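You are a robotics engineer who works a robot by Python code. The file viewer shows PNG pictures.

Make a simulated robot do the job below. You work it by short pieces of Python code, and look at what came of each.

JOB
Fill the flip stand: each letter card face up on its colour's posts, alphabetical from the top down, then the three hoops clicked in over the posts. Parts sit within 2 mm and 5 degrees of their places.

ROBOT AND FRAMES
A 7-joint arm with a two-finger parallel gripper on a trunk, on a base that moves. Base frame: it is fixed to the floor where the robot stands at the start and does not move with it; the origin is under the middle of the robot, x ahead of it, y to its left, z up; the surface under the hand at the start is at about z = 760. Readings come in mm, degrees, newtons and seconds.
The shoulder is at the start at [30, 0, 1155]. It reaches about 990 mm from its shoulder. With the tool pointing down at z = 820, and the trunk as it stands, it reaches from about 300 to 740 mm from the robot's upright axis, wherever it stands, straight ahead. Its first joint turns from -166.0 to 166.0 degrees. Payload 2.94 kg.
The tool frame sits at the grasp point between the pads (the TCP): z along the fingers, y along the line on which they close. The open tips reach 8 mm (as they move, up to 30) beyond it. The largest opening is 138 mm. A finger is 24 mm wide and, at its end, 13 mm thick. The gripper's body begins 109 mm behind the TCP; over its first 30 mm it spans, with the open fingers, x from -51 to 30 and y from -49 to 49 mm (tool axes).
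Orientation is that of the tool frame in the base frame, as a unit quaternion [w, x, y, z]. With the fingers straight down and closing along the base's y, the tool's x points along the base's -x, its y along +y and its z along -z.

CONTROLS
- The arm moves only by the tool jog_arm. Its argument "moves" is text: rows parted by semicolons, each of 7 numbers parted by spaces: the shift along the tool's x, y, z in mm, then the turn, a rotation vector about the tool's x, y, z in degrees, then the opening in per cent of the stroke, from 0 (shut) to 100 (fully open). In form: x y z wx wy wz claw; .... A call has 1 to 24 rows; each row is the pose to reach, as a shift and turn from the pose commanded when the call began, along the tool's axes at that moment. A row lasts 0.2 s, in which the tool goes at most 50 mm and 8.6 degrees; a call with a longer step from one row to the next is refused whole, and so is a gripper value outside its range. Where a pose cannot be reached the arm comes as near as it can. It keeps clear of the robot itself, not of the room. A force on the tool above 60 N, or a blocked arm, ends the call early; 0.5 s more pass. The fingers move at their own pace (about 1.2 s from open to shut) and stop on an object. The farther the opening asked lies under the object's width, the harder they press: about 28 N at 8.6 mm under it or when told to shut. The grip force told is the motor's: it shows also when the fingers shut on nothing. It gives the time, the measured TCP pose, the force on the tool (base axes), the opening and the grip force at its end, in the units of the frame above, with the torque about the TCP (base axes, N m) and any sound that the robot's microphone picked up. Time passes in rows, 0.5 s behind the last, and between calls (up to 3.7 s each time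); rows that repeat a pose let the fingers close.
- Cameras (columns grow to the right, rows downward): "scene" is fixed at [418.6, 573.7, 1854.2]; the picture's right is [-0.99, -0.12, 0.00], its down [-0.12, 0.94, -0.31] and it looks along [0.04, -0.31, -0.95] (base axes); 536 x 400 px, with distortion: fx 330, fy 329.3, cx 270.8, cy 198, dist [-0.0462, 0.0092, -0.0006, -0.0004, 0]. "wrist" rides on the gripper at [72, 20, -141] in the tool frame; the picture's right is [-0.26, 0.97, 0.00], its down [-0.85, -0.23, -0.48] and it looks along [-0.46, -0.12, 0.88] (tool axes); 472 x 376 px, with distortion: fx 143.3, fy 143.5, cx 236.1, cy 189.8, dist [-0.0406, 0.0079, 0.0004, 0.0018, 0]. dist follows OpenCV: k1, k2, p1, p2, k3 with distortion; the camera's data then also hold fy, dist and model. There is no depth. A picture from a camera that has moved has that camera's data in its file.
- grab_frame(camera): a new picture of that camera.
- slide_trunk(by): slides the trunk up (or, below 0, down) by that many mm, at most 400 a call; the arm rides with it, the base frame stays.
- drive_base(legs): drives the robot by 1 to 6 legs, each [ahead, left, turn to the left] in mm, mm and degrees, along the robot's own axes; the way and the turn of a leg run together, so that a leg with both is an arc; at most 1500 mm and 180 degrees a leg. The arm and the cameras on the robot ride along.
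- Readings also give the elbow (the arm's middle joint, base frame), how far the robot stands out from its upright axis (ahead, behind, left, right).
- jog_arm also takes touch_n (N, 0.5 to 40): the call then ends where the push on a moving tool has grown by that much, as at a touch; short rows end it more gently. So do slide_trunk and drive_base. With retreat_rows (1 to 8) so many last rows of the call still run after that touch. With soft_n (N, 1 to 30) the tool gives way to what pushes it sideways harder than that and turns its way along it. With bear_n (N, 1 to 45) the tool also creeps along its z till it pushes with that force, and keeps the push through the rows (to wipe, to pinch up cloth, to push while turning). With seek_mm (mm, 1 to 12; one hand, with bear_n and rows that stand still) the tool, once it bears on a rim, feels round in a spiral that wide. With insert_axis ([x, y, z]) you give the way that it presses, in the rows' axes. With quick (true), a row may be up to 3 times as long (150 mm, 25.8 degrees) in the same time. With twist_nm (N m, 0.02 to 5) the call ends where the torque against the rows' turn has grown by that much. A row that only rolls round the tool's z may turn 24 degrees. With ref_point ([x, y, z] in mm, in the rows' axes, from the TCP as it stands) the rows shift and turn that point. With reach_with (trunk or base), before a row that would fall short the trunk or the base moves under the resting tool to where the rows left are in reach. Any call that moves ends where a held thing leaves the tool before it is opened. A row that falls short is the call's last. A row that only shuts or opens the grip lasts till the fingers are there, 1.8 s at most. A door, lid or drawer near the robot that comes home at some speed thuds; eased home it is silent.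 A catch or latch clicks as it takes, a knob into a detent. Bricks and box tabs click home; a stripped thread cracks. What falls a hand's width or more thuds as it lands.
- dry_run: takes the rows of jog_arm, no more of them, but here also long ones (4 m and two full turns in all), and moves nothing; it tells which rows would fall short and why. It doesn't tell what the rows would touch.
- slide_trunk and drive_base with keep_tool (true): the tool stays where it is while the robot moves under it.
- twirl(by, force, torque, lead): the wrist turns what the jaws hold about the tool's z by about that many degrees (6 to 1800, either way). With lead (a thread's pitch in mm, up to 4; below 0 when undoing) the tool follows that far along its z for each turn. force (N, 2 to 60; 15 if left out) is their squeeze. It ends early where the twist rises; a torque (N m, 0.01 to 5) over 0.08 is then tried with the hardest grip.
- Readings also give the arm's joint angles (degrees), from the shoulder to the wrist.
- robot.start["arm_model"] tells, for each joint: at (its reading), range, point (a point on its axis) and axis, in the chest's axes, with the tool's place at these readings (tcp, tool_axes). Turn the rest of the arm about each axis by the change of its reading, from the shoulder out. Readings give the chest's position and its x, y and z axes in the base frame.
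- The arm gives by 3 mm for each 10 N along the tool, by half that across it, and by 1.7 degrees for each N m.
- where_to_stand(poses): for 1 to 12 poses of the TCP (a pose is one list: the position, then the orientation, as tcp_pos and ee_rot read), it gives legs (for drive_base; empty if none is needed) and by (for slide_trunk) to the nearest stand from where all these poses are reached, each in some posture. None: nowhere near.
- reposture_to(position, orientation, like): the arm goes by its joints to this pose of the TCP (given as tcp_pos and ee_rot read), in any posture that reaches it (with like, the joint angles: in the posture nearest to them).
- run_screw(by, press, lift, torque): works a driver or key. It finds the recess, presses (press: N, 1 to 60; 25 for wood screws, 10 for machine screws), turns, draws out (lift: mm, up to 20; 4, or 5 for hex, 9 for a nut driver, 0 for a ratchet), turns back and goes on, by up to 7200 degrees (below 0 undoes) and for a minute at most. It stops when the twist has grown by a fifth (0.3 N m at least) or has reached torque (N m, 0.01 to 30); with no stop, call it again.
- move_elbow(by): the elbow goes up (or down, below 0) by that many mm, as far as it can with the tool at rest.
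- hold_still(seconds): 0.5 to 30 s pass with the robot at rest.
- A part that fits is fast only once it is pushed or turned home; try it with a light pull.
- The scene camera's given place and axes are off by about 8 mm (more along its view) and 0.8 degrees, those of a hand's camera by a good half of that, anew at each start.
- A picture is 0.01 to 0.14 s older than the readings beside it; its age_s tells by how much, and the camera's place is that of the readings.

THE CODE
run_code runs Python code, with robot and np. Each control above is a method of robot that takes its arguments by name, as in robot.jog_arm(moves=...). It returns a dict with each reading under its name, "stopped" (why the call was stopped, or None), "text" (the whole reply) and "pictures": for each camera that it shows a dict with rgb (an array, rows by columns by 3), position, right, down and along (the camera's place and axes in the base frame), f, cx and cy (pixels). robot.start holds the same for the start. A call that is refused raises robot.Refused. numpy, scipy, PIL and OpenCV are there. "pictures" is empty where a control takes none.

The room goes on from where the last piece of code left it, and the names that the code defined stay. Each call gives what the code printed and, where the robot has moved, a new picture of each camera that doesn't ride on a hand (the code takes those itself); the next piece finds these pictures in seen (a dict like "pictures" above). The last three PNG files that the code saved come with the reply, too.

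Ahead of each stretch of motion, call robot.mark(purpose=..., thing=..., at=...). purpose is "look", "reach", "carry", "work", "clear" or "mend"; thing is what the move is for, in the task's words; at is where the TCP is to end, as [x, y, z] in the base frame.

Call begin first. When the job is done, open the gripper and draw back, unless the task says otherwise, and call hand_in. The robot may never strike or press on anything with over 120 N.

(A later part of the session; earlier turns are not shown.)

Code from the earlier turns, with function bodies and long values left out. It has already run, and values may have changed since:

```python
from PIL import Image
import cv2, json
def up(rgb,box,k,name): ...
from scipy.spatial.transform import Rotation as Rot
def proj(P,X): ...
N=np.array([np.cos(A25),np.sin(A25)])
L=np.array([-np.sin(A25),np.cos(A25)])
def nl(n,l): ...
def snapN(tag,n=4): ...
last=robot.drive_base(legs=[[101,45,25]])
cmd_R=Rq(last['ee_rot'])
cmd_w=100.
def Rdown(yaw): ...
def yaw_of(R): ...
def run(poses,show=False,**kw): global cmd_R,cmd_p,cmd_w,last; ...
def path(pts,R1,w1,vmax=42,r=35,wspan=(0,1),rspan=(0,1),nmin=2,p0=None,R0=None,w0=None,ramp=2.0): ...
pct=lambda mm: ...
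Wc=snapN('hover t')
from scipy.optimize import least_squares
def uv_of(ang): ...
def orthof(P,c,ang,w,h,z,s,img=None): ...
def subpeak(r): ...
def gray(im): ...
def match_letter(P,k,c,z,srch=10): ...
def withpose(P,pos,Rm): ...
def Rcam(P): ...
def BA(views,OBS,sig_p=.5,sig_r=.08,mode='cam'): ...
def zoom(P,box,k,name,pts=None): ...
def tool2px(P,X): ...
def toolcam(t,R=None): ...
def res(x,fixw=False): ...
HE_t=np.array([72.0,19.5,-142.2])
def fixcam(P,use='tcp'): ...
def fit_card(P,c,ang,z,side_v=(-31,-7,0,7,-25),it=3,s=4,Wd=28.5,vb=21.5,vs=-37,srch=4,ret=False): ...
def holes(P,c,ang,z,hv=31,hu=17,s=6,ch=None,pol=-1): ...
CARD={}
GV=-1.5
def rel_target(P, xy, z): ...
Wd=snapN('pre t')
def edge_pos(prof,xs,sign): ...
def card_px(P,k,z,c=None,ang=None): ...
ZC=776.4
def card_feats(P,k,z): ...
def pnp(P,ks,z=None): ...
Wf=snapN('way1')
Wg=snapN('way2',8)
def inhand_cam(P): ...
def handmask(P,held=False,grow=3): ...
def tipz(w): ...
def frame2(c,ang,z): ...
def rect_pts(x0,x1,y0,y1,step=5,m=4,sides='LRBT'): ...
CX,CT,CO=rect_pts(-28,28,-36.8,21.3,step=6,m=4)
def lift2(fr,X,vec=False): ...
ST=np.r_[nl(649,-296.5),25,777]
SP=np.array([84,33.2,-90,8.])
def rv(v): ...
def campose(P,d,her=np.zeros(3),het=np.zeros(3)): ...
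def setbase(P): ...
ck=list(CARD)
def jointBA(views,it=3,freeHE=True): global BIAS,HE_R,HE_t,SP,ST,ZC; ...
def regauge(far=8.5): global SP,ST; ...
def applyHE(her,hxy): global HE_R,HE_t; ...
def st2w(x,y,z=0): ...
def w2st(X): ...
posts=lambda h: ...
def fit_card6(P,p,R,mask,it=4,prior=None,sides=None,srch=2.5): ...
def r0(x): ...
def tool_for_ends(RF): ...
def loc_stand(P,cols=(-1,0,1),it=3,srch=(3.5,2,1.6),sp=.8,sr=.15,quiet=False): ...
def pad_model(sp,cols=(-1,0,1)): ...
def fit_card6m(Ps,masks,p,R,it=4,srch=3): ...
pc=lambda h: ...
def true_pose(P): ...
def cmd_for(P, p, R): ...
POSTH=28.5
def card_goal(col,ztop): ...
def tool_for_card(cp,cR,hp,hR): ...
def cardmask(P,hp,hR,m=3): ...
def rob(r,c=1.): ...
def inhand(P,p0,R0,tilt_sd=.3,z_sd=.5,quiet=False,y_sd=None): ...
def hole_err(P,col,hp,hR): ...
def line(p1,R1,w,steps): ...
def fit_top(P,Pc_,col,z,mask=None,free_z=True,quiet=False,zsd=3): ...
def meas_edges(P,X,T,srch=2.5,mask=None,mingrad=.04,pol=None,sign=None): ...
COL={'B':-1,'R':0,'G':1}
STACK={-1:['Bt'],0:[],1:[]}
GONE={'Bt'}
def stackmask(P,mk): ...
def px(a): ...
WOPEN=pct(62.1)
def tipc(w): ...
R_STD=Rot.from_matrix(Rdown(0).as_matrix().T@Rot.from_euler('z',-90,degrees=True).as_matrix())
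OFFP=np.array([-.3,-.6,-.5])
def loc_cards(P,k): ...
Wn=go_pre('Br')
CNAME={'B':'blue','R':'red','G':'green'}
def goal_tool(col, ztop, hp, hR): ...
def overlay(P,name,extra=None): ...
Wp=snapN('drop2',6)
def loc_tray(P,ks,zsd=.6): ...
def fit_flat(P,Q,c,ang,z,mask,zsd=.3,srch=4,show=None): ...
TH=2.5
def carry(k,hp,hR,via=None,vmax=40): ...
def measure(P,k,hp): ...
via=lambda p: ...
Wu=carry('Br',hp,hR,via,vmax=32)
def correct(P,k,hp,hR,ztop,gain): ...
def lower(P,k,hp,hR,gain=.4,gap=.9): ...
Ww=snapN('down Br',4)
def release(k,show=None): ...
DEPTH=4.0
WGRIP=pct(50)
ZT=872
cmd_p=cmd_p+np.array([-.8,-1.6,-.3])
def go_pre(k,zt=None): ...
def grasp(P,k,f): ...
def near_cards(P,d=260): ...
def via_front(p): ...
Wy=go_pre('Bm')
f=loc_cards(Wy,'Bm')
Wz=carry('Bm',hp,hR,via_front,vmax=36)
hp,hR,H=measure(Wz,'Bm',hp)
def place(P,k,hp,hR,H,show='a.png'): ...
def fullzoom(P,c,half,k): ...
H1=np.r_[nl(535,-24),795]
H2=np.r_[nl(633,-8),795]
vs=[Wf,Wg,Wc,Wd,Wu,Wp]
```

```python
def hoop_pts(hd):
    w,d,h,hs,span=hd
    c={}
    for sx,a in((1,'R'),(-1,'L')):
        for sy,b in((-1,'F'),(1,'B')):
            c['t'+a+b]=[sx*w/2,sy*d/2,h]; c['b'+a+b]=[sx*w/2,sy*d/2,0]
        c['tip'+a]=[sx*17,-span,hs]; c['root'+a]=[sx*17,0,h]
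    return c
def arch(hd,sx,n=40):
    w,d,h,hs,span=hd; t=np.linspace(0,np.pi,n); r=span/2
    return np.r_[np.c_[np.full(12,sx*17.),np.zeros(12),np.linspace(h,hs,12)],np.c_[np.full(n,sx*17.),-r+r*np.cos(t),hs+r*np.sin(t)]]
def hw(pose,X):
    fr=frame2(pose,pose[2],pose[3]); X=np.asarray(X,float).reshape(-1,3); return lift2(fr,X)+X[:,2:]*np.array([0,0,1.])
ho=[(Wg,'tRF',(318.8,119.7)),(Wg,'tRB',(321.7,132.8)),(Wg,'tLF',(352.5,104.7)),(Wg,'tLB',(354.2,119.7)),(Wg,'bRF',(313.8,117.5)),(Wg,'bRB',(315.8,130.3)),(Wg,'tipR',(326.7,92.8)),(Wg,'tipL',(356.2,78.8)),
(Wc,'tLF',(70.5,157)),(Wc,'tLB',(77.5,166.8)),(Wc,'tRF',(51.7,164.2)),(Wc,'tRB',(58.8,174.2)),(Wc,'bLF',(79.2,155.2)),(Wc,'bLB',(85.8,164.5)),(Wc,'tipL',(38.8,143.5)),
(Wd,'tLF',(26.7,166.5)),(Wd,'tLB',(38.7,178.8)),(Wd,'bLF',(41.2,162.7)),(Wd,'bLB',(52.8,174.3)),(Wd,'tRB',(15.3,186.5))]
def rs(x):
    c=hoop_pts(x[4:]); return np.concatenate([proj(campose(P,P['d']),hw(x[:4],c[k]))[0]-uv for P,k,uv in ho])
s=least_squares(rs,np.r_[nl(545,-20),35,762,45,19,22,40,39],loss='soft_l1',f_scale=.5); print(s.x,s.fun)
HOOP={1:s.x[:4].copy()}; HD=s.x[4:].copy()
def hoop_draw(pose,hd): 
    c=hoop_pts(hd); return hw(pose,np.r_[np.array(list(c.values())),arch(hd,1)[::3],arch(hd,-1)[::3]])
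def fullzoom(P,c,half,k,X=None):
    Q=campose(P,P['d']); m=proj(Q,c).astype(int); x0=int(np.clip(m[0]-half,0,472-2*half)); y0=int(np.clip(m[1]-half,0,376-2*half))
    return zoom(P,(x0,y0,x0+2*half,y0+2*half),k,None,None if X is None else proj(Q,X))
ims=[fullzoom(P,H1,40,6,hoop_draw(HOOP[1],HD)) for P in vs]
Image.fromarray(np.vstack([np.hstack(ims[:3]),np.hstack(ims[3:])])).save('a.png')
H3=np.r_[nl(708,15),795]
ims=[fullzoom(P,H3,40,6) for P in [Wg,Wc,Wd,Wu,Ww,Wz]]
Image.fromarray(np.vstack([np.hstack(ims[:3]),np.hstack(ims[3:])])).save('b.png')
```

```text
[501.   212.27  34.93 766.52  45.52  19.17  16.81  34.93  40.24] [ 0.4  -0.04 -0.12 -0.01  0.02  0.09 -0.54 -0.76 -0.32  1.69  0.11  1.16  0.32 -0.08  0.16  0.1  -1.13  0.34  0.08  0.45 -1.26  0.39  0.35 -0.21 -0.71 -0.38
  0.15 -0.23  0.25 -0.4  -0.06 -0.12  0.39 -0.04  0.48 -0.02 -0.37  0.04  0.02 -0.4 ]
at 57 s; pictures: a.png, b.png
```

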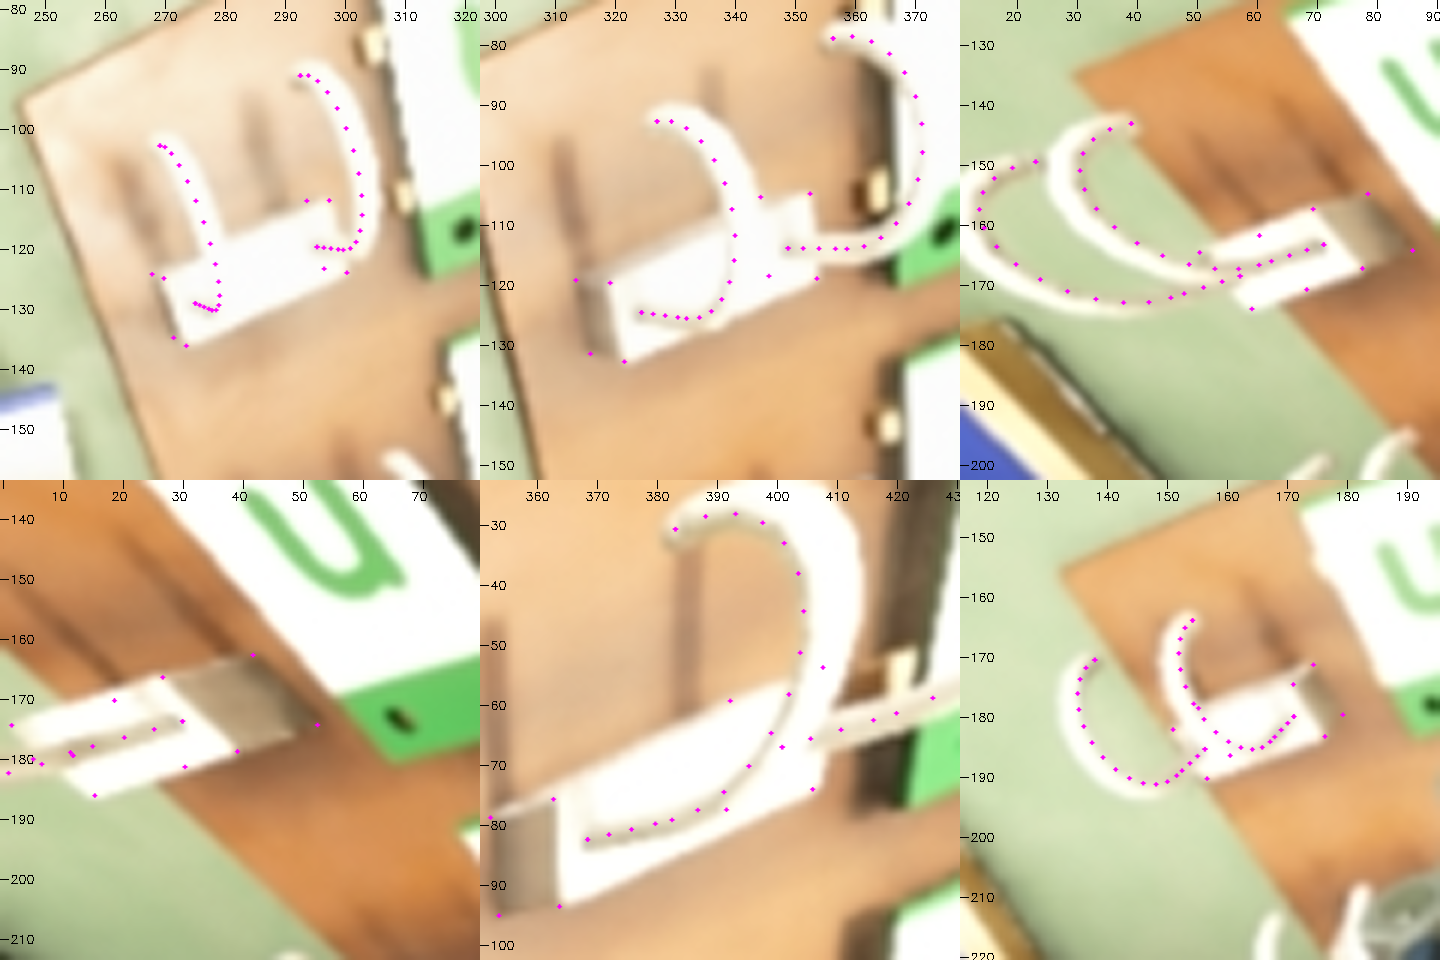

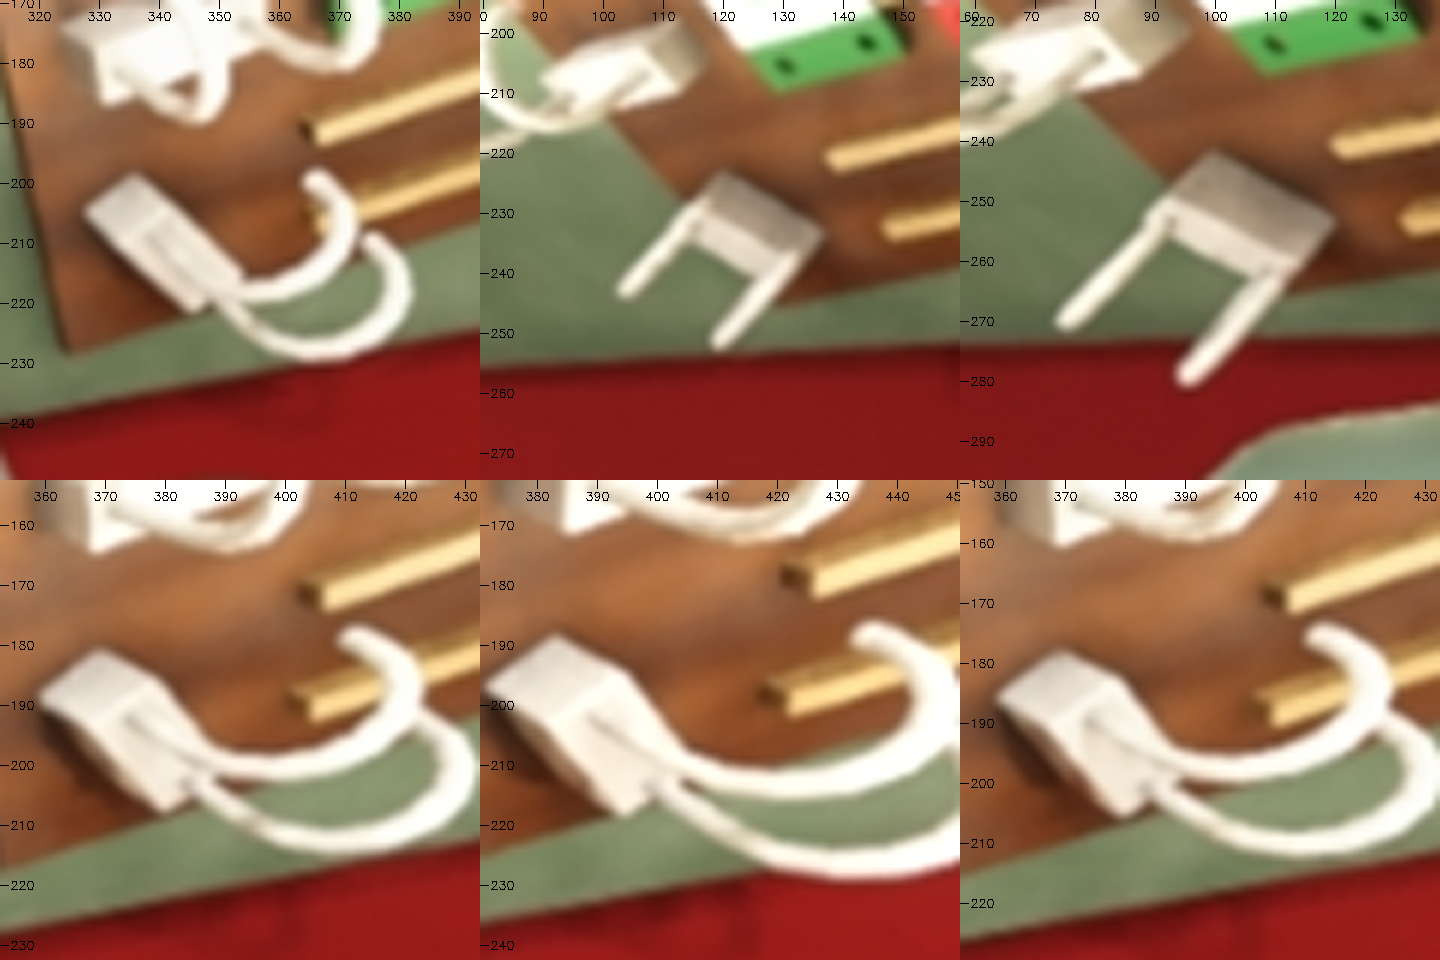

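```python
FF={c:np.array([-.3,-.1,.9]) for c in(-1,0,1)}; FFY={c:-.1 for c in(-1,0,1)}; OFFP=np.array([-.2,.3,1.2])
HIST=[]
def carry(k,hp,hR,via=None,vmax=42):
    col=COL[k[0]]; p,R=goal_tool(col,POSTH+TH+2.5,hp,hR); p=p+FF[col]; R=Rdown(yaw_of(R)+FFY[col])
    zf=ST[3]+len(STACK[col])*TH+tipc(56)+.9
    robot.mark(purpose='carry',thing='%s card %s to the %s posts'%(CNAME[k[0]],k[1],CNAME[k[0]]),at=[p[0],p[1],zf])
    pts=via(p) if via else [np.r_[cmd_p[:2],ZT],np.r_[p[:2],ZT-4]]
    ps=path(pts+[p+[0,0,8]],R,cmd_w,vmax=vmax,r=30,rspan=(.12,.85))
    if len(ps)>22: ps=path(pts+[p+[0,0,8]],R,cmd_w,vmax=48,r=30,rspan=(.12,.85))
    assert len(ps)<=22
    ps+=[(p+[0,0,3.2],R,cmd_w),(p,R,cmd_w)]
    run(ps)
    assert not last['stopped'] and last['width']>54.5,'carry'
    P=snapN('above '+k,4); setbase(P); return P
def measure(P,k,hp):
    col=COL[k[0]]; hp,hR=inhand(P,hp,R_STD,z_sd=.15)
    P['d']=np.array([.2,-.4,-.4,0,0,0]); P['mask']=stackmask(P,cardmask(P,hp,hR)); loc_stand(P,quiet=True); H=hole_err(P,col,hp,hR)
    HIST.append((P['tag'],true_pose(P)[0]-P['cmd'][0])); return hp,hR,H
def place(P,k,hp,hR,H,show='a.png'):
    e=np.abs(H[:,:2]).max()
    if e>2.2:
        p,R=correct(P,k,hp,hR,POSTH+TH+1,.65); run(path([p],R,cmd_w,nmin=2))
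        P=snapN('at '+k,4); setbase(P); hp,hR,H=measure(P,k,hp); assert np.abs(H[:,:2]).max()<2.2,'off'
    lower(P,k,hp,hR,gain=.65)
    D=snapN('down '+k,3); setbase(D); hp2,hR2,H=measure(D,k,hp)
    col=COL[k[0]]; zexp=len(STACK[col])*TH+.9+tipc(56)-hp[2]
    assert H[:,2].mean()<zexp+3 and np.abs(hp2-hp).max()<1.2 and np.abs(H[:,:2]).max()<1.6,'not down'
    P,e,da=release(k,show); print('unloaded true-cmd',true_pose(P)[0]-P['cmd'][0]); return P
def cycle(k,show='a.png',via=None):
    global hp,hR,H,Pcur
    print('=====',k)
    Pcur=go_pre(k); f=loc_cards(Pcur,k); assert f['mad']<.2
    hp,hR=grasp(Pcur,k,f)
    Pcur=carry(k,hp,hR,via); hp,hR,H=measure(Pcur,k,hp)
    return place(Pcur,k,hp,hR,H,show)
cycle('Bh');
```

```text
===== Bh
t60.0 tcp [561.6, 438.1, 817.0] err [ 1.   0.7 -2.8] [-0.2  0.3 -0.2] F [-0.4, 0.5, 0.1] T [0.01, 0.02, -0.01] w 62.1 ff 0.0  ["joints allow a turn about the tool's z of: [200.0, -210.0]"]
cards 6 d [ 0.66 -1.84 -1.99 -0.23 -0.12 -0.21] true-cmd [ 0.99 -1.89 -3.37] card vs map [ 0.46 -0.27] -0.30 w56.8 mad0.05
t61.4 tcp [561.1, 438.4, 805.2] err [ 0.7 -0.  -1.7] [-0.2  0.3 -0.2] F [-0.6, -0.2, 1.3] T [-0.02, 0.02, 0.0] w 56.0 ff 16.2  ['mean force: [0.27, 0.4, -0.02]', "joints allow a turn about the tool's z of: [200.0, -210.0]"]
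tray loc 8 [ 1.09 -0.08 -1.41 -0.08  0.05 -0.18  0.08]
inhand [-0.94  0.26 28.82] [-0.02  0.07  0.25] bias 0.06 n 36 mad 0.06
t64.9 tcp [649.7, 69.3, 839.4] err [ 1.3  1.6 -0.3] [-0.1  0.2 -0.2] F [0.0, 0.2, -0.2] T [-0.01, 0.02, 0.01] w 56.0 ff 16.5  ["joints allow a turn about the tool's z of: [240.0, -190.0]"]
inhand [-0.8   0.41 28.81] [-0.    0.03  0.16] bias 0.12 n 36 mad 0.09
holes [-0.23  1.04 33.85 -0.23  0.93 33.87] true-cmd [ 1.28  0.78 -0.5 ] [-0.07  0.09 -0.18]
t66.6 tcp [648.5, 68.4, 816.7] err [ 0.7  1.1 -0.7] [-0.1  0.2 -0.3] F [-0.1, -0.2, 0.1] T [0.02, -0.01, 0.0] w 56.0 ff 16.1  ["joints allow a turn about the tool's z of: [240.0, -190.0]"]
inhand [-0.8   0.37 28.81] [0.   0.05 0.21] bias 0.12 n 33 mad 0.09
holes [ 0.19 -0.46 10.93  0.19 -0.65 10.97] true-cmd [ 0.56  0.38 -1.07] [-0.15  0.13 -0.38]
t67.1 tcp [648.4, 68.4, 816.3] err [ 0.6  1.1 -1.1] [-0.2 -0.1  0.1] F [0.4, 1.0, -0.4] T [0.01, -0.02, 0.02] w 62.0 ff 0.1  ['mean force: [0.23, -0.35, 0.23]', "joints allow a turn about the tool's z of: [240.0, -190.0]"]
top card -1 [-0.01 -0.37 10.28] dang -0.27 n 33 bias 0.29 mad 0.11
free z 12.721271999170085 expected 10.0
unloaded true-cmd [ 0.38  0.46 -1.77]
at 67 s; pictures: scene, a.png
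```

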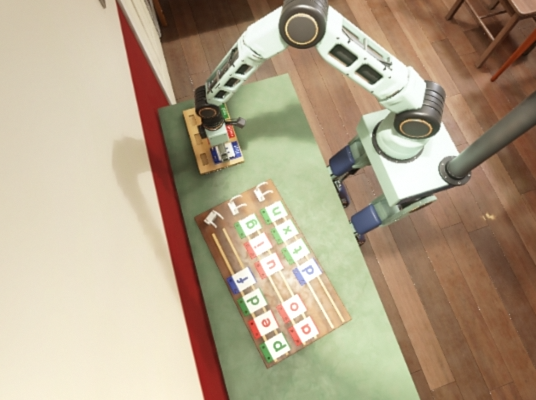

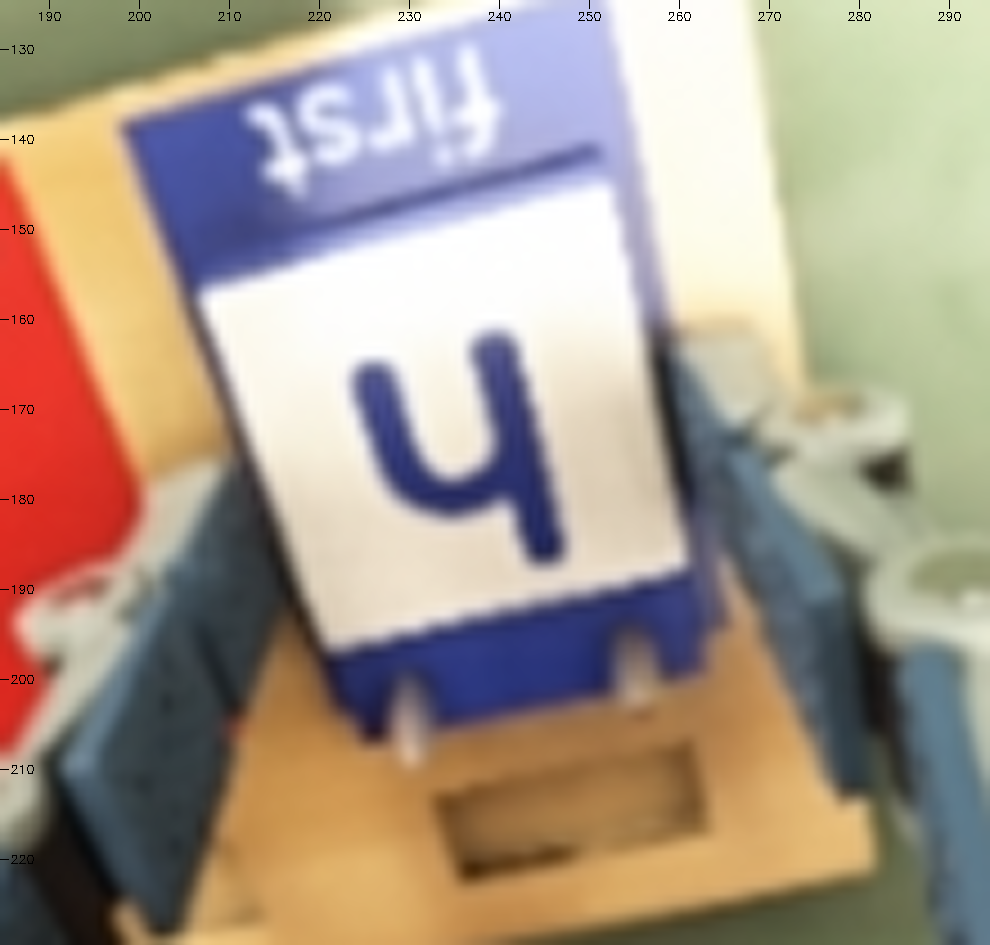

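```python
FF={c:np.array([-.5,-.4,.7]) for c in(-1,0,1)}; FFY={c:.05 for c in(-1,0,1)}; OFFP=np.array([-.4,.6,1.8])
def lower(P,k,hp,hR,gain=.65,gap=1.1):
    col=COL[k[0]]; ztop=len(STACK[col])*TH+gap+tipc(56)-hp[2]
    p,R=correct(P,k,hp,hR,ztop,gain); D=cmd_p[2]-p[2]
    rad=cmd_p[:2]-np.array([113,76]); p[:2]+=rad/np.linalg.norm(rad)*.45
    steps=[2.5,3.8]+[5]*max(0,int(np.ceil((D-6.3-4.8)/5)))+[3.2,1.6]
    ps=line(p,R,cmd_w,steps); run(ps,touch_n=7); return ps
cycle('Bf','a.png'); cycle('Bd','b.png');
```

```text
===== Bf
t70.4 tcp [518.3, 499.4, 818.6] err [ 0.2  1.1 -1.8] [-0.1  0.1 -0.2] F [0.5, -0.6, 0.8] T [-0.02, -0.01, -0.03] w 62.0 ff 0.1  ["joints allow a turn about the tool's z of: [190.0, -220.0]"]
cards 7 d [-0.3   0.91 -1.21 -0.07  0.02 -0.15] true-cmd [-0.36  1.05 -2.09] card vs map [0.38 0.15] -0.00 w57.0 mad0.06
t72.1 tcp [519.2, 499.1, 804.3] err [ 0.2  1.9 -1.3] [0.  0.3 0.1] F [0.0, 0.4, -0.2] T [0.0, -0.01, 0.01] w 56.0 ff 16.4  ['mean force: [0.12, 0.11, 0.4]', "joints allow a turn about the tool's z of: [190.0, -220.0]"]
tray loc 10 [ 1.02  0.65  0.17 -0.14  0.02 -0.07  0.33]
inhand [ 0.64  0.23 29.16] [0.03 0.06 0.14] bias 0.04 n 36 mad 0.07
t75.8 tcp [650.5, 70.2, 851.1] err [ 0.9  2.  11.3] [0. 0. 0.] F [0.2, 0.3, 0.9] T [0.0, 0.01, -0.01] w 49.3 ff 0.1 STOP:stopped in row 17: the held thing left the tool; the commanded pose is now the measured one ["joints allow a turn about the tool's z of: [240.0, -190.0]", 'stopped in row 17: the held thing left the tool; the commanded pose is now the measured one']
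Traceback (most recent call last):
  File "code49", line 9, in <module>
    cycle('Bf','a.png'); cycle('Bd','b.png');
    ~~~~~^^^^^^^^^^^^^^
  File "code48", line 35, in cycle
    Pcur=carry(k,hp,hR,via); hp,hR,H=measure(Pcur,k,hp)
  File "code48", line 14, in carry
    assert not last['stopped'] and last['width']>54.5,'carry'
           ^^^^^^^^^^^^^^^^^^^^^^^^^^^^^^^^^^^^^^^^^^
AssertionError: carry
at 76 s; pictures: scene
```

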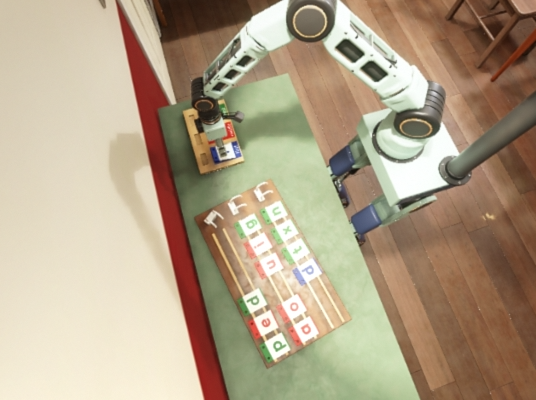

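```python
Pd3=snapN('drop3',8); setbase(Pd3)
up(Pd3['rgb'],(0,0,472,376),2.5,'a.png')
zoom(Pd3,(180,110,310,230),8,'b.png')
up(seen['scene']['rgb'],(185,115,265,185),13,'c.png')
print(last['text'])
```

```text
time: 75.8
tcp_pos: [650.5, 70.2, 851.1]
ee_rot: [-0.003, -0.219, 0.976, -0.002]
wrist_force: [0.2, 0.3, 0.9]
wrist_torque: [0.0, 0.01, -0.01]
width: 49.3
finger_force: 0.1
joint angles: [35.9, 49.2, 16.1, 92.5, -18.9, 41.2, -12.2]
elbow: [404.1, 25.0, 1364.8]
joints allow a turn about the tool's z of: [240.0, -190.0]
trunk travel left (down, up): [-376.0, 78.0]
robot x, y, heading: [87.2, 63.9, 24.0]
stands out: [572.0, 283.0, 283.0, 283.0]
chest position: [84.6, 65.0, 1156.5]
chest axes: [[0.9146, 0.4043, -0.0002], [-0.4043, 0.9146, 0.0001], [0.0002, 0.0, 1.0]]
stopped in row 17: the held thing left the tool; the commanded pose is now the measured one
at 76 s; pictures: a.png, b.png, c.png
```

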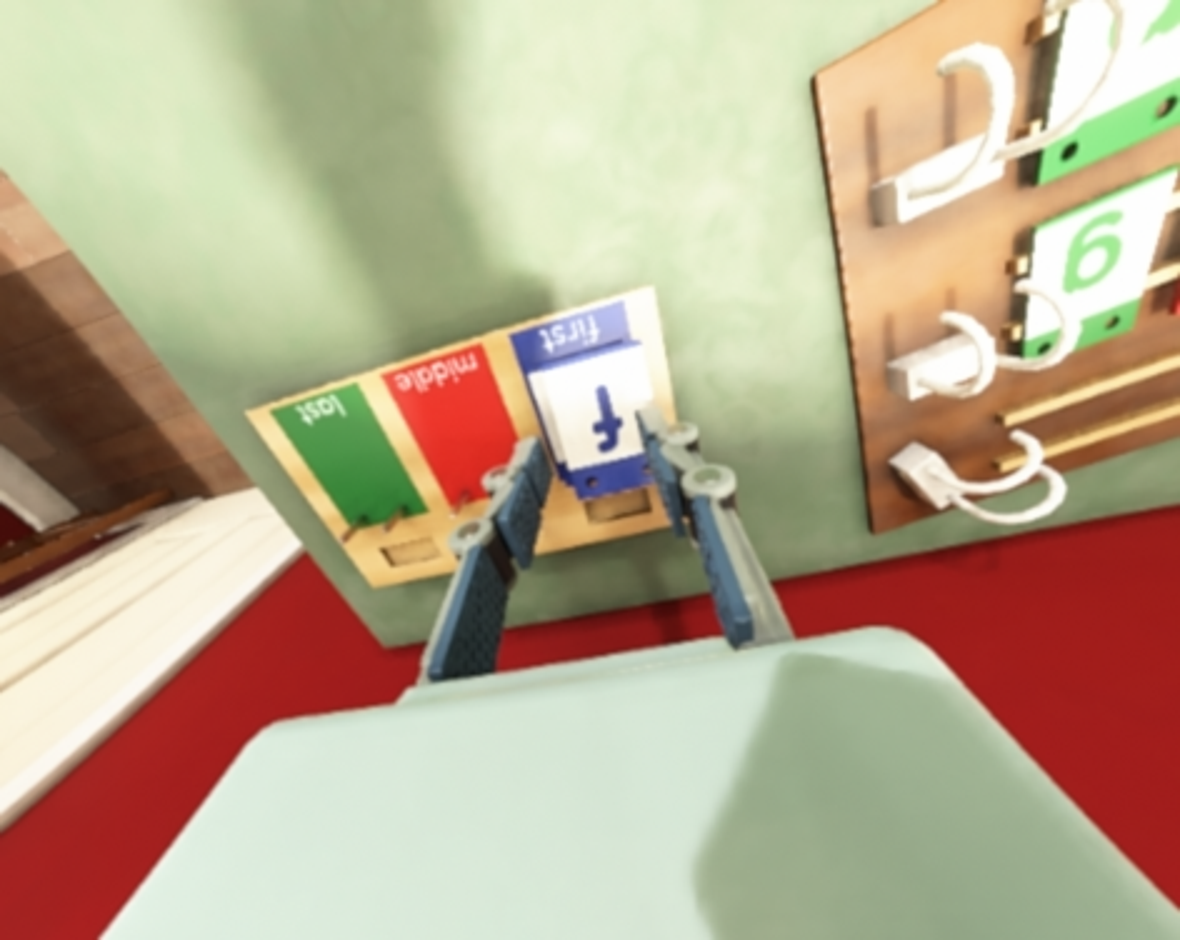

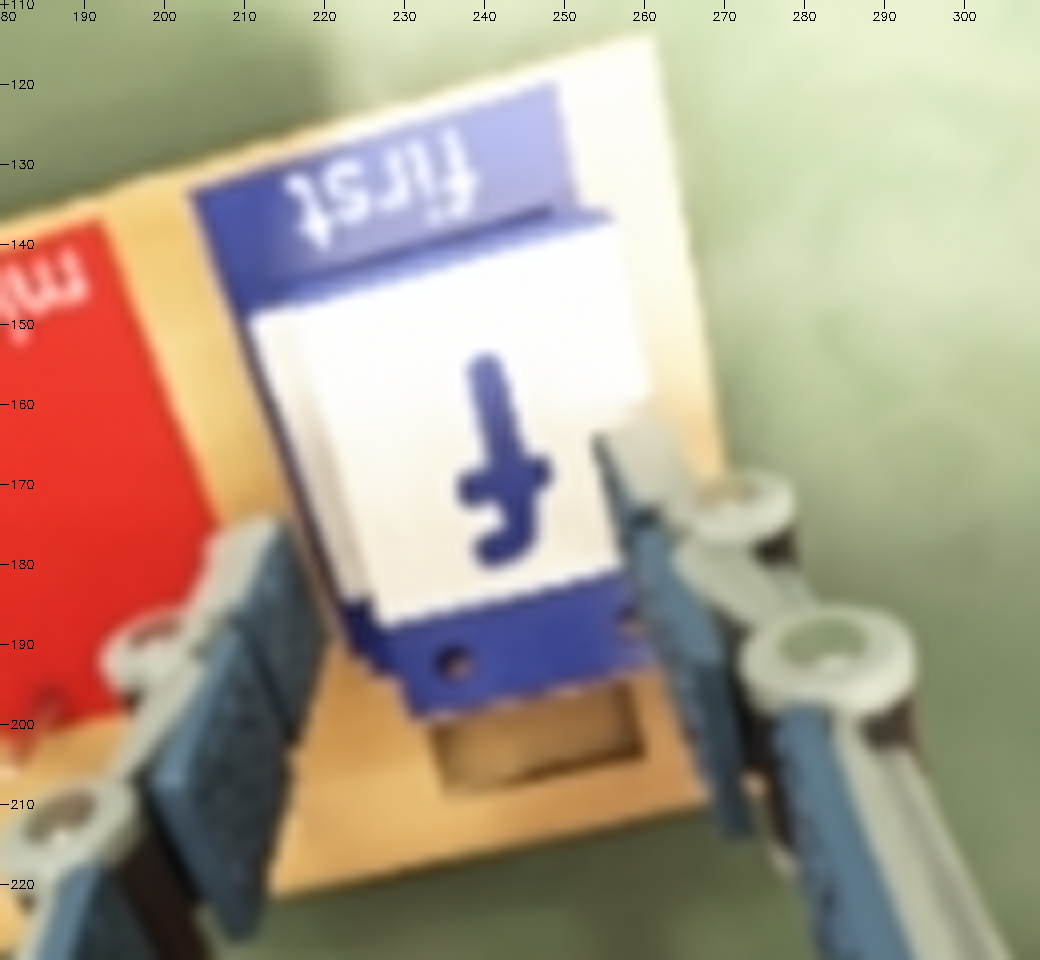

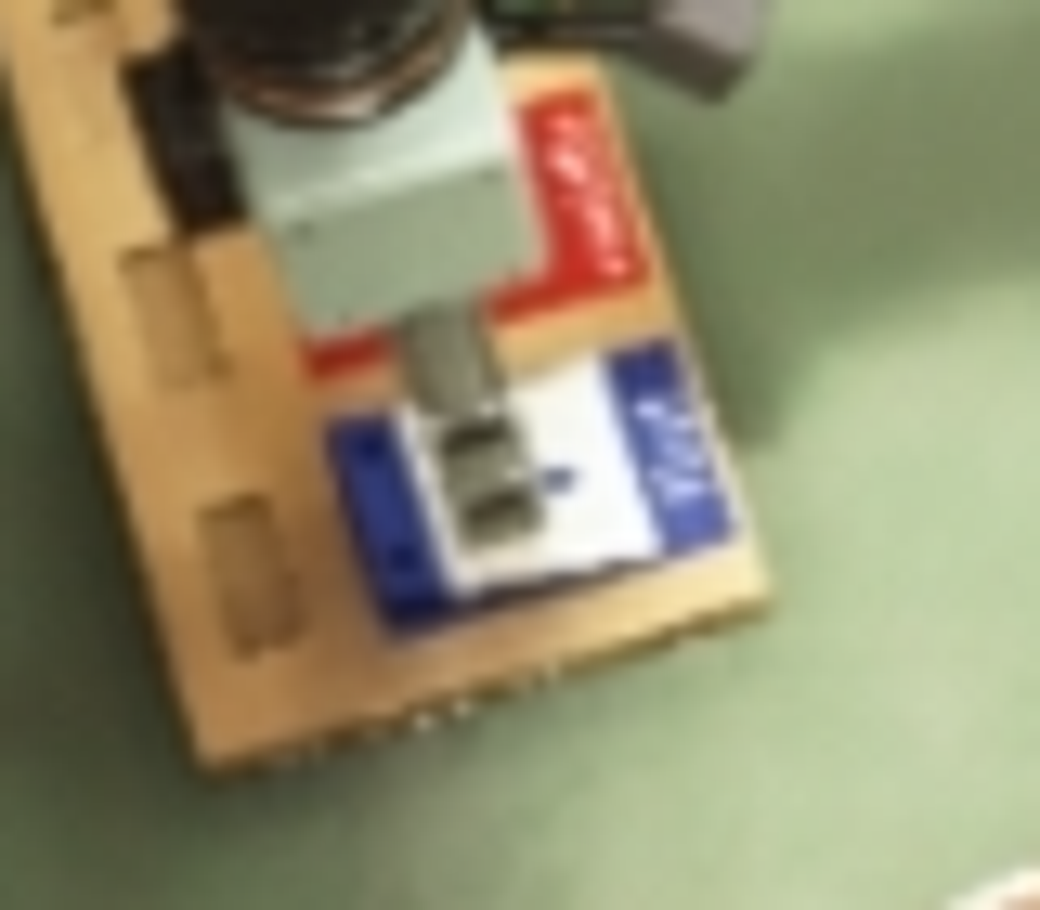

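```python
P=Pd3; P['d']=np.zeros(6); mk=stackmask(P,handmask(P)); cv2.fillConvexPoly(mk,np.array([[208,146],[258,133],[268,195],[230,203]]),1); P['mask']=mk; Q=loc_stand(P)
print('true-cmd',true_pose(P)[0]-cmd_p,(true_pose(P)[1]*cmd_R.inv()).as_rotvec(degrees=True))
# points seen: white corners, hole, far corner
obs=[((28,21.3,0),(227.1,187.9)),((-28,-36.8,0),(256.0,137.6)),((17,31.2,0),(236.4,192.3)),((28,40.3,0),(231.2,199.6)),((-17,31.2,0),(258.6,186.8)),((28,-36.8,0),(215.6,148.3))]
Rst=Rot.from_euler('z',ST[2]-90,degrees=True)
def poseF(x): return st2w(-SP[0]+x[0],x[1],x[2]),Rst*Rot.from_euler('ZX',[x[3],x[4]],degrees=True)
def cons(x):
    p,R=poseF(x); n=R.apply([0,0,1])
    low=w2st(p+R.apply([0,-39.7,-TH]))[2]-4*TH
    tip=(st2w(-SP[0],-.5,POSTH-1)-p)@n+TH+1
    return np.array([low/.4,tip/.6])
def rs(x):
    p,R=poseF(x); return np.r_[np.concatenate([(proj(Q,p+R.apply(a))-b)/.4 for a,b in obs]),cons(x)]
s=least_squares(rs,[-6,-31,22,0,15],loss='soft_l1'); print(s.x,s.fun); xF=s.x; pF,RF=poseF(xF)
zoom(P,(190,120,290,220),10,'a.png',proj(Q,pF+RF.apply(np.c_[np.r_[CX,[[17,31.2],[-17,31.2],[28,40],[-28,40],[28,-40],[-28,-40]]],np.zeros(len(CX)+6)])));
```

```text
loc 89 [-0.34 -1.1  -0.77  0.04 -0.02 -0.02] sd [0.17 0.14 0.39 0.1  0.11 0.05] mad 0.0532641386206954
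true-cmd [-0.49 -1.5  -0.77] [ 0.04 -0.02 -0.02]
[ -8.98 -32.39  22.59   0.18  14.77] [ 0.64 -0.39 -1.01 -0.74 -0.42  0.09 -1.17  0.23  0.48  0.41  1.79  0.27  0.14  0.2 ]
at 76 s; pictures: a.png
```

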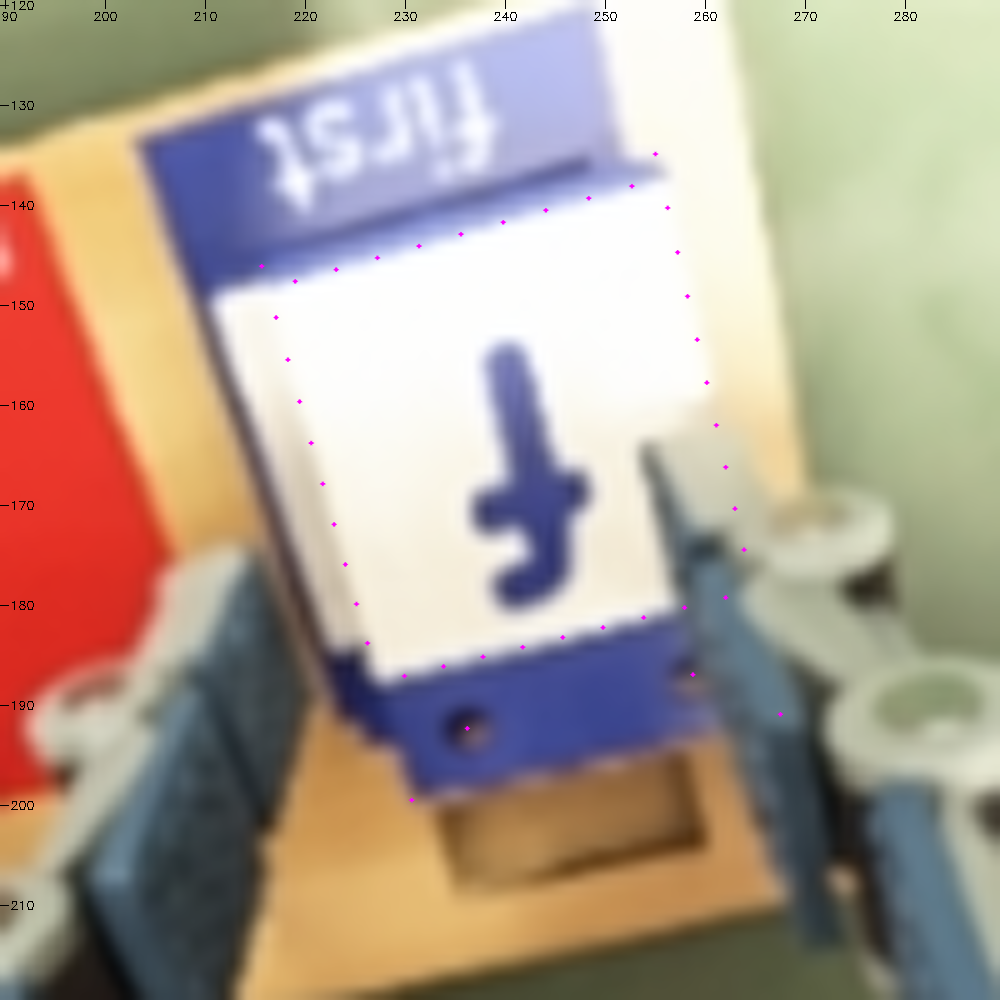

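```python
cmd_shift=true_pose(Pd3)[0]-cmd_p-np.array([.6,.4,-.8])
nF=RF.apply([0,0,1]); Rt=RF*R_STD.inv()
robot.mark(purpose='mend',thing='slipped blue card f',at=list(pF+nF*27))
p,R=cmd_for(Pd3,pF+nF*(tipc(64)+8),Rt)
run(path([p],R,pct(64),nmin=4,wspan=(0,.5)))
P=snapN('pre f2',6); setbase(P); P['d']=Pd3['d'].copy()
def polymask(P,mk,p,R,m=3):
    Q=campose(P,P['d']); mk=mk.copy(); cv2.fillConvexPoly(mk,cv2.convexHull(proj(Q,p+R.apply([[x,y,0] for x in(-28-m,28+m) for y in(-40-m,40+m)])).round().astype(np.int32)),1); return mk
P['mask']=polymask(P,stackmask(P,handmask(P)),pF,RF); Q=loc_stand(P); Pf2=P
tp,tR=true_pose(P); print('card in tool',tR.inv().apply(pF-tp))
zoom(P,(190,120,290,220),10,'a.png',proj(Q,pF+RF.apply(np.c_[np.r_[CX,[[17,31.2],[-17,31.2],[28,40],[-28,40],[28,-40],[-28,-40]]],np.zeros(len(CX)+6)])));
```

```text
t77.0 tcp [636.2, 73.2, 836.4] err [ 0.  -0.2 -1.2] [-0.2  0.1 -0.1] F [0.2, -0.1, -0.1] T [0.01, 0.0, 0.0] w 64.5 ff 0.1  ["joints allow a turn about the tool's z of: [260.0, -200.0]"]
loc 89 [-0.61 -0.41 -0.48 -0.09 -0.09 -0.05] sd [0.18 0.11 0.39 0.1  0.1  0.05] mad 0.04791066787024795
card in tool [-0.16 -0.42 38.77]
at 77 s; pictures: scene, a.png
```

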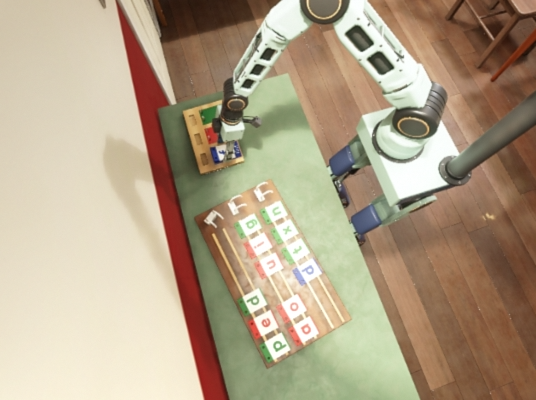

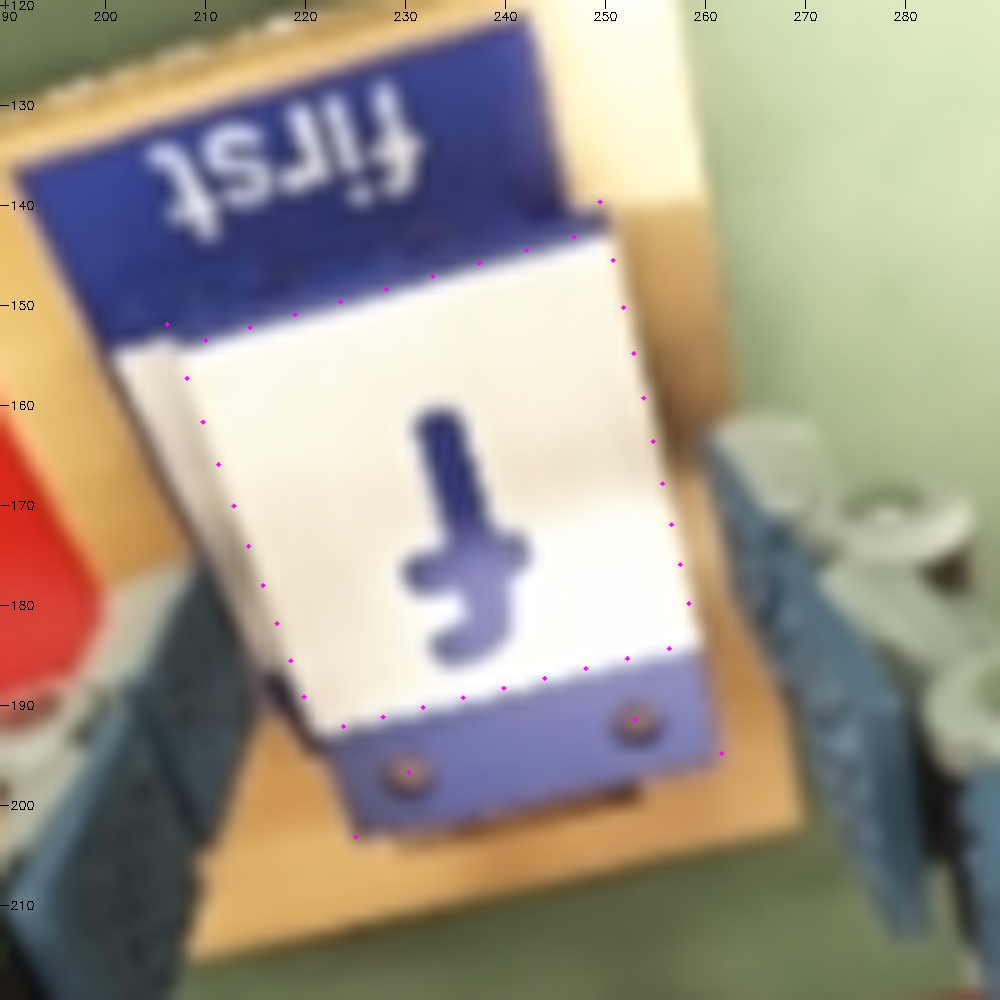

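```python
p,R=cmd_for(Pf2,pF+RF.apply([0,-1,0])+nF*(tipc(56)-4.5),Rt); R=cmd_R
ps=path([p],R,cmd_w,nmin=3); ps+=[ps[-1],(p,R,WGRIP)]; run(ps)
assert 54.5<last['width']<57.5
G=snapN('grip f2',4); setbase(G); G['d']=Pf2['d'].copy(); G['mask']=polymask(G,stackmask(G,handmask(G)),pF,RF); loc_stand(G); tp,tR=true_pose(G)
h0=tR.inv().apply(pF-tp); print(h0); hp,hR=inhand(G,h0,R_STD,tilt_sd=.5,z_sd=.4)
k='Bf'; p,R=cmd_for(G,*goal_tool(-1,POSTH+TH+2.5,hp,hR))
robot.mark(purpose='carry',thing='blue card f to the blue posts',at=[p[0],p[1],ST[3]+4*TH+33])
run(path([cmd_p+[0,0,9],p+[0,0,7],p],R,cmd_w,nmin=7,r=8,rspan=(.15,.8)))
Pcur=snapN('above Bf',4); setbase(Pcur); hp,hR,H=measure(Pcur,k,hp); overlay(Pcur,'a.png')
```

```text
t78.7 tcp [638.1, 74.8, 827.0] err [-0.1  1.1  0.5] [-0.2  0.1 -0.1] F [-0.2, 0.6, 0.1] T [-0.04, -0.02, 0.01] w 56.1 ff 16.3  ['mean force: [-0.24, 0.02, 0.24]', "joints allow a turn about the tool's z of: [260.0, -200.0]"]
loc 84 [-0.73 -1.04 -0.5  -0.08 -0.08 -0.1 ] sd [0.16 0.1  0.32 0.09 0.1  0.05] mad 0.03667279673645127
[-1.01  0.04 28.38]
inhand [-1.98  0.13 28.31] [0.1  0.39 0.21] bias 0.22 n 36 mad 0.07
t80.7 tcp [648.7, 68.1, 838.5] err [ 0.1 -0.3 -0.2] [ 0.1 -0.1 -0.2] F [0.4, -0.1, 0.2] T [0.04, 0.01, -0.02] w 56.1 ff 16.0  ["joints allow a turn about the tool's z of: [240.0, -190.0]"]
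inhand [-1.82  0.2  28.29] [ 0.02 -0.06  0.01] bias 0.30 n 36 mad 0.07
holes [-0.03 -0.66 33.75 -0.03 -0.59 33.62] true-cmd [-1.34 -1.32 -0.41] [-0.01 -0.07 -0.19]
at 81 s; pictures: scene, a.png
```

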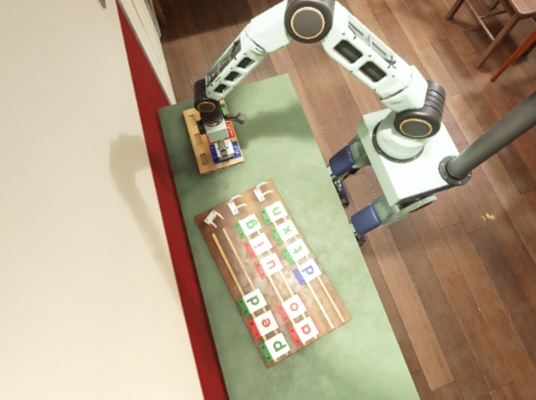

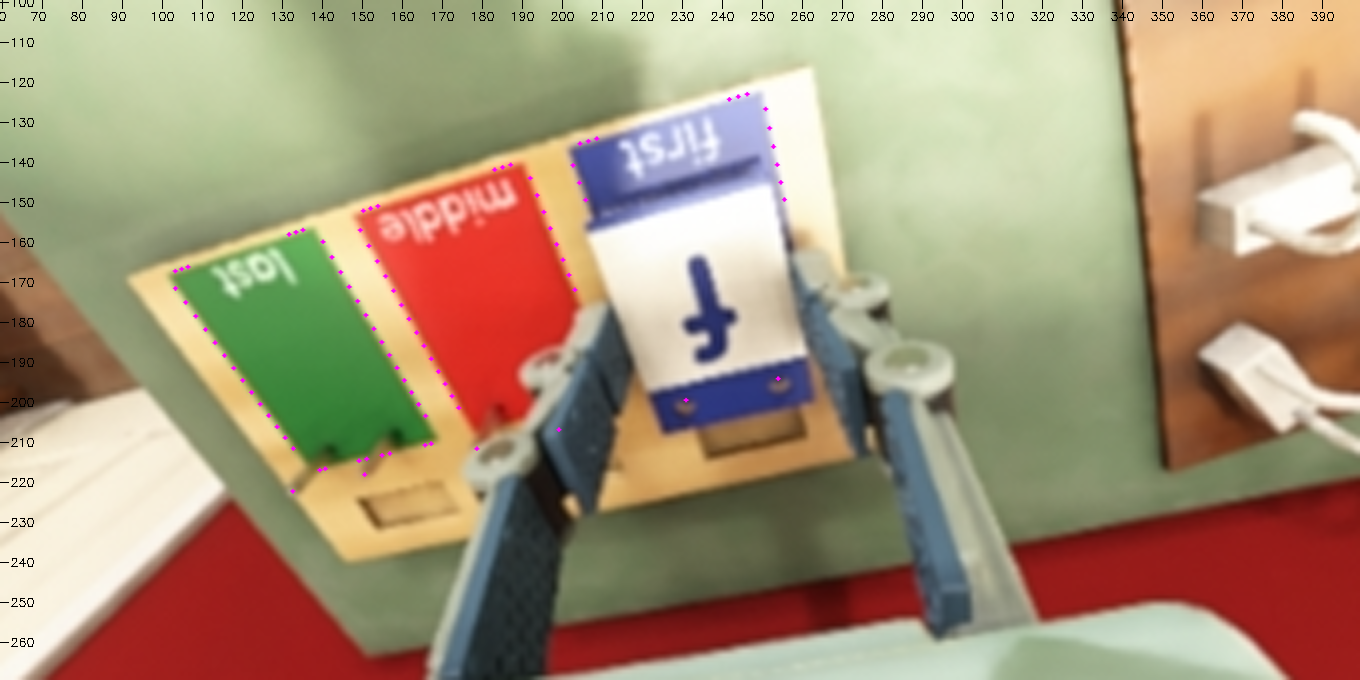

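```python
Prel=place(Pcur,'Bf',hp,hR,H,'a.png')
cmd_p=cmd_p+np.array([-1.9,-1.7,0])
# finger side face (tool x=+12) rectified
C=toolcam(HE_t); s_=5; ys=(np.arange(180*s_)+.5)/s_-90; zs=(np.arange(150*s_)+.5)/s_-110
X=np.stack([np.full((len(zs),len(ys)),12.),np.tile(ys,(len(zs),1)),np.tile(zs[:,None],(1,len(ys)))],-1)
m=proj(C,X).astype(np.float32); im=cv2.remap(Wn['rgb'],m[...,0],m[...,1],cv2.INTER_CUBIC)
for g in range(-80,90,10): cv2.line(im,((g+90)*s_,0),((g+90)*s_,750),(255,0,255) if g%50==0 else (120,120,120),1); cv2.putText(im,str(g),((g+90)*s_+2,14),0,.45,(0,0,0),1)
for g in range(-100,40,10): cv2.line(im,(0,(g+110)*s_),(20,(g+110)*s_),(0,0,0),1); cv2.putText(im,str(g),(22,(g+110)*s_+4),0,.45,(0,0,0),1)
Image.fromarray(im).save('b.png')
```

```text
t82.3 tcp [649.0, 67.8, 820.8] err [-0.4 -0.9  0.8] [ 0.4 -0.  -0.1] F [-1.4, -0.2, -0.1] T [-0.04, -0.01, -0.01] w 56.1 ff 15.9  ["joints allow a turn about the tool's z of: [240.0, -190.0]"]
inhand [-1.83  0.33 28.28] [ 0.04 -0.01  0.14] bias 0.30 n 36 mad 0.09
holes [ 0.53  0.93 15.43  0.53  0.92 15.35] true-cmd [-0.5  -1.47  0.06] [ 0.21 -0.05 -0.12]
t82.9 tcp [649.1, 67.6, 820.9] err [-0.3 -1.1  0.9] [ 0.1 -0.1 -0.2] F [0.3, 0.1, -0.3] T [0.03, -0.01, -0.01] w 62.2 ff 0.0  ['mean force: [-0.13, 0.19, 0.25]', "joints allow a turn about the tool's z of: [240.0, -190.0]"]
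top card -1 [ 0.41  0.83 12.77] dang 0.21 n 36 bias 0.29 mad 0.09
free z 15.863397893881938 expected 12.5
unloaded true-cmd [-0.48 -1.58  0.34]
at 83 s; pictures: scene, a.png, b.png
```

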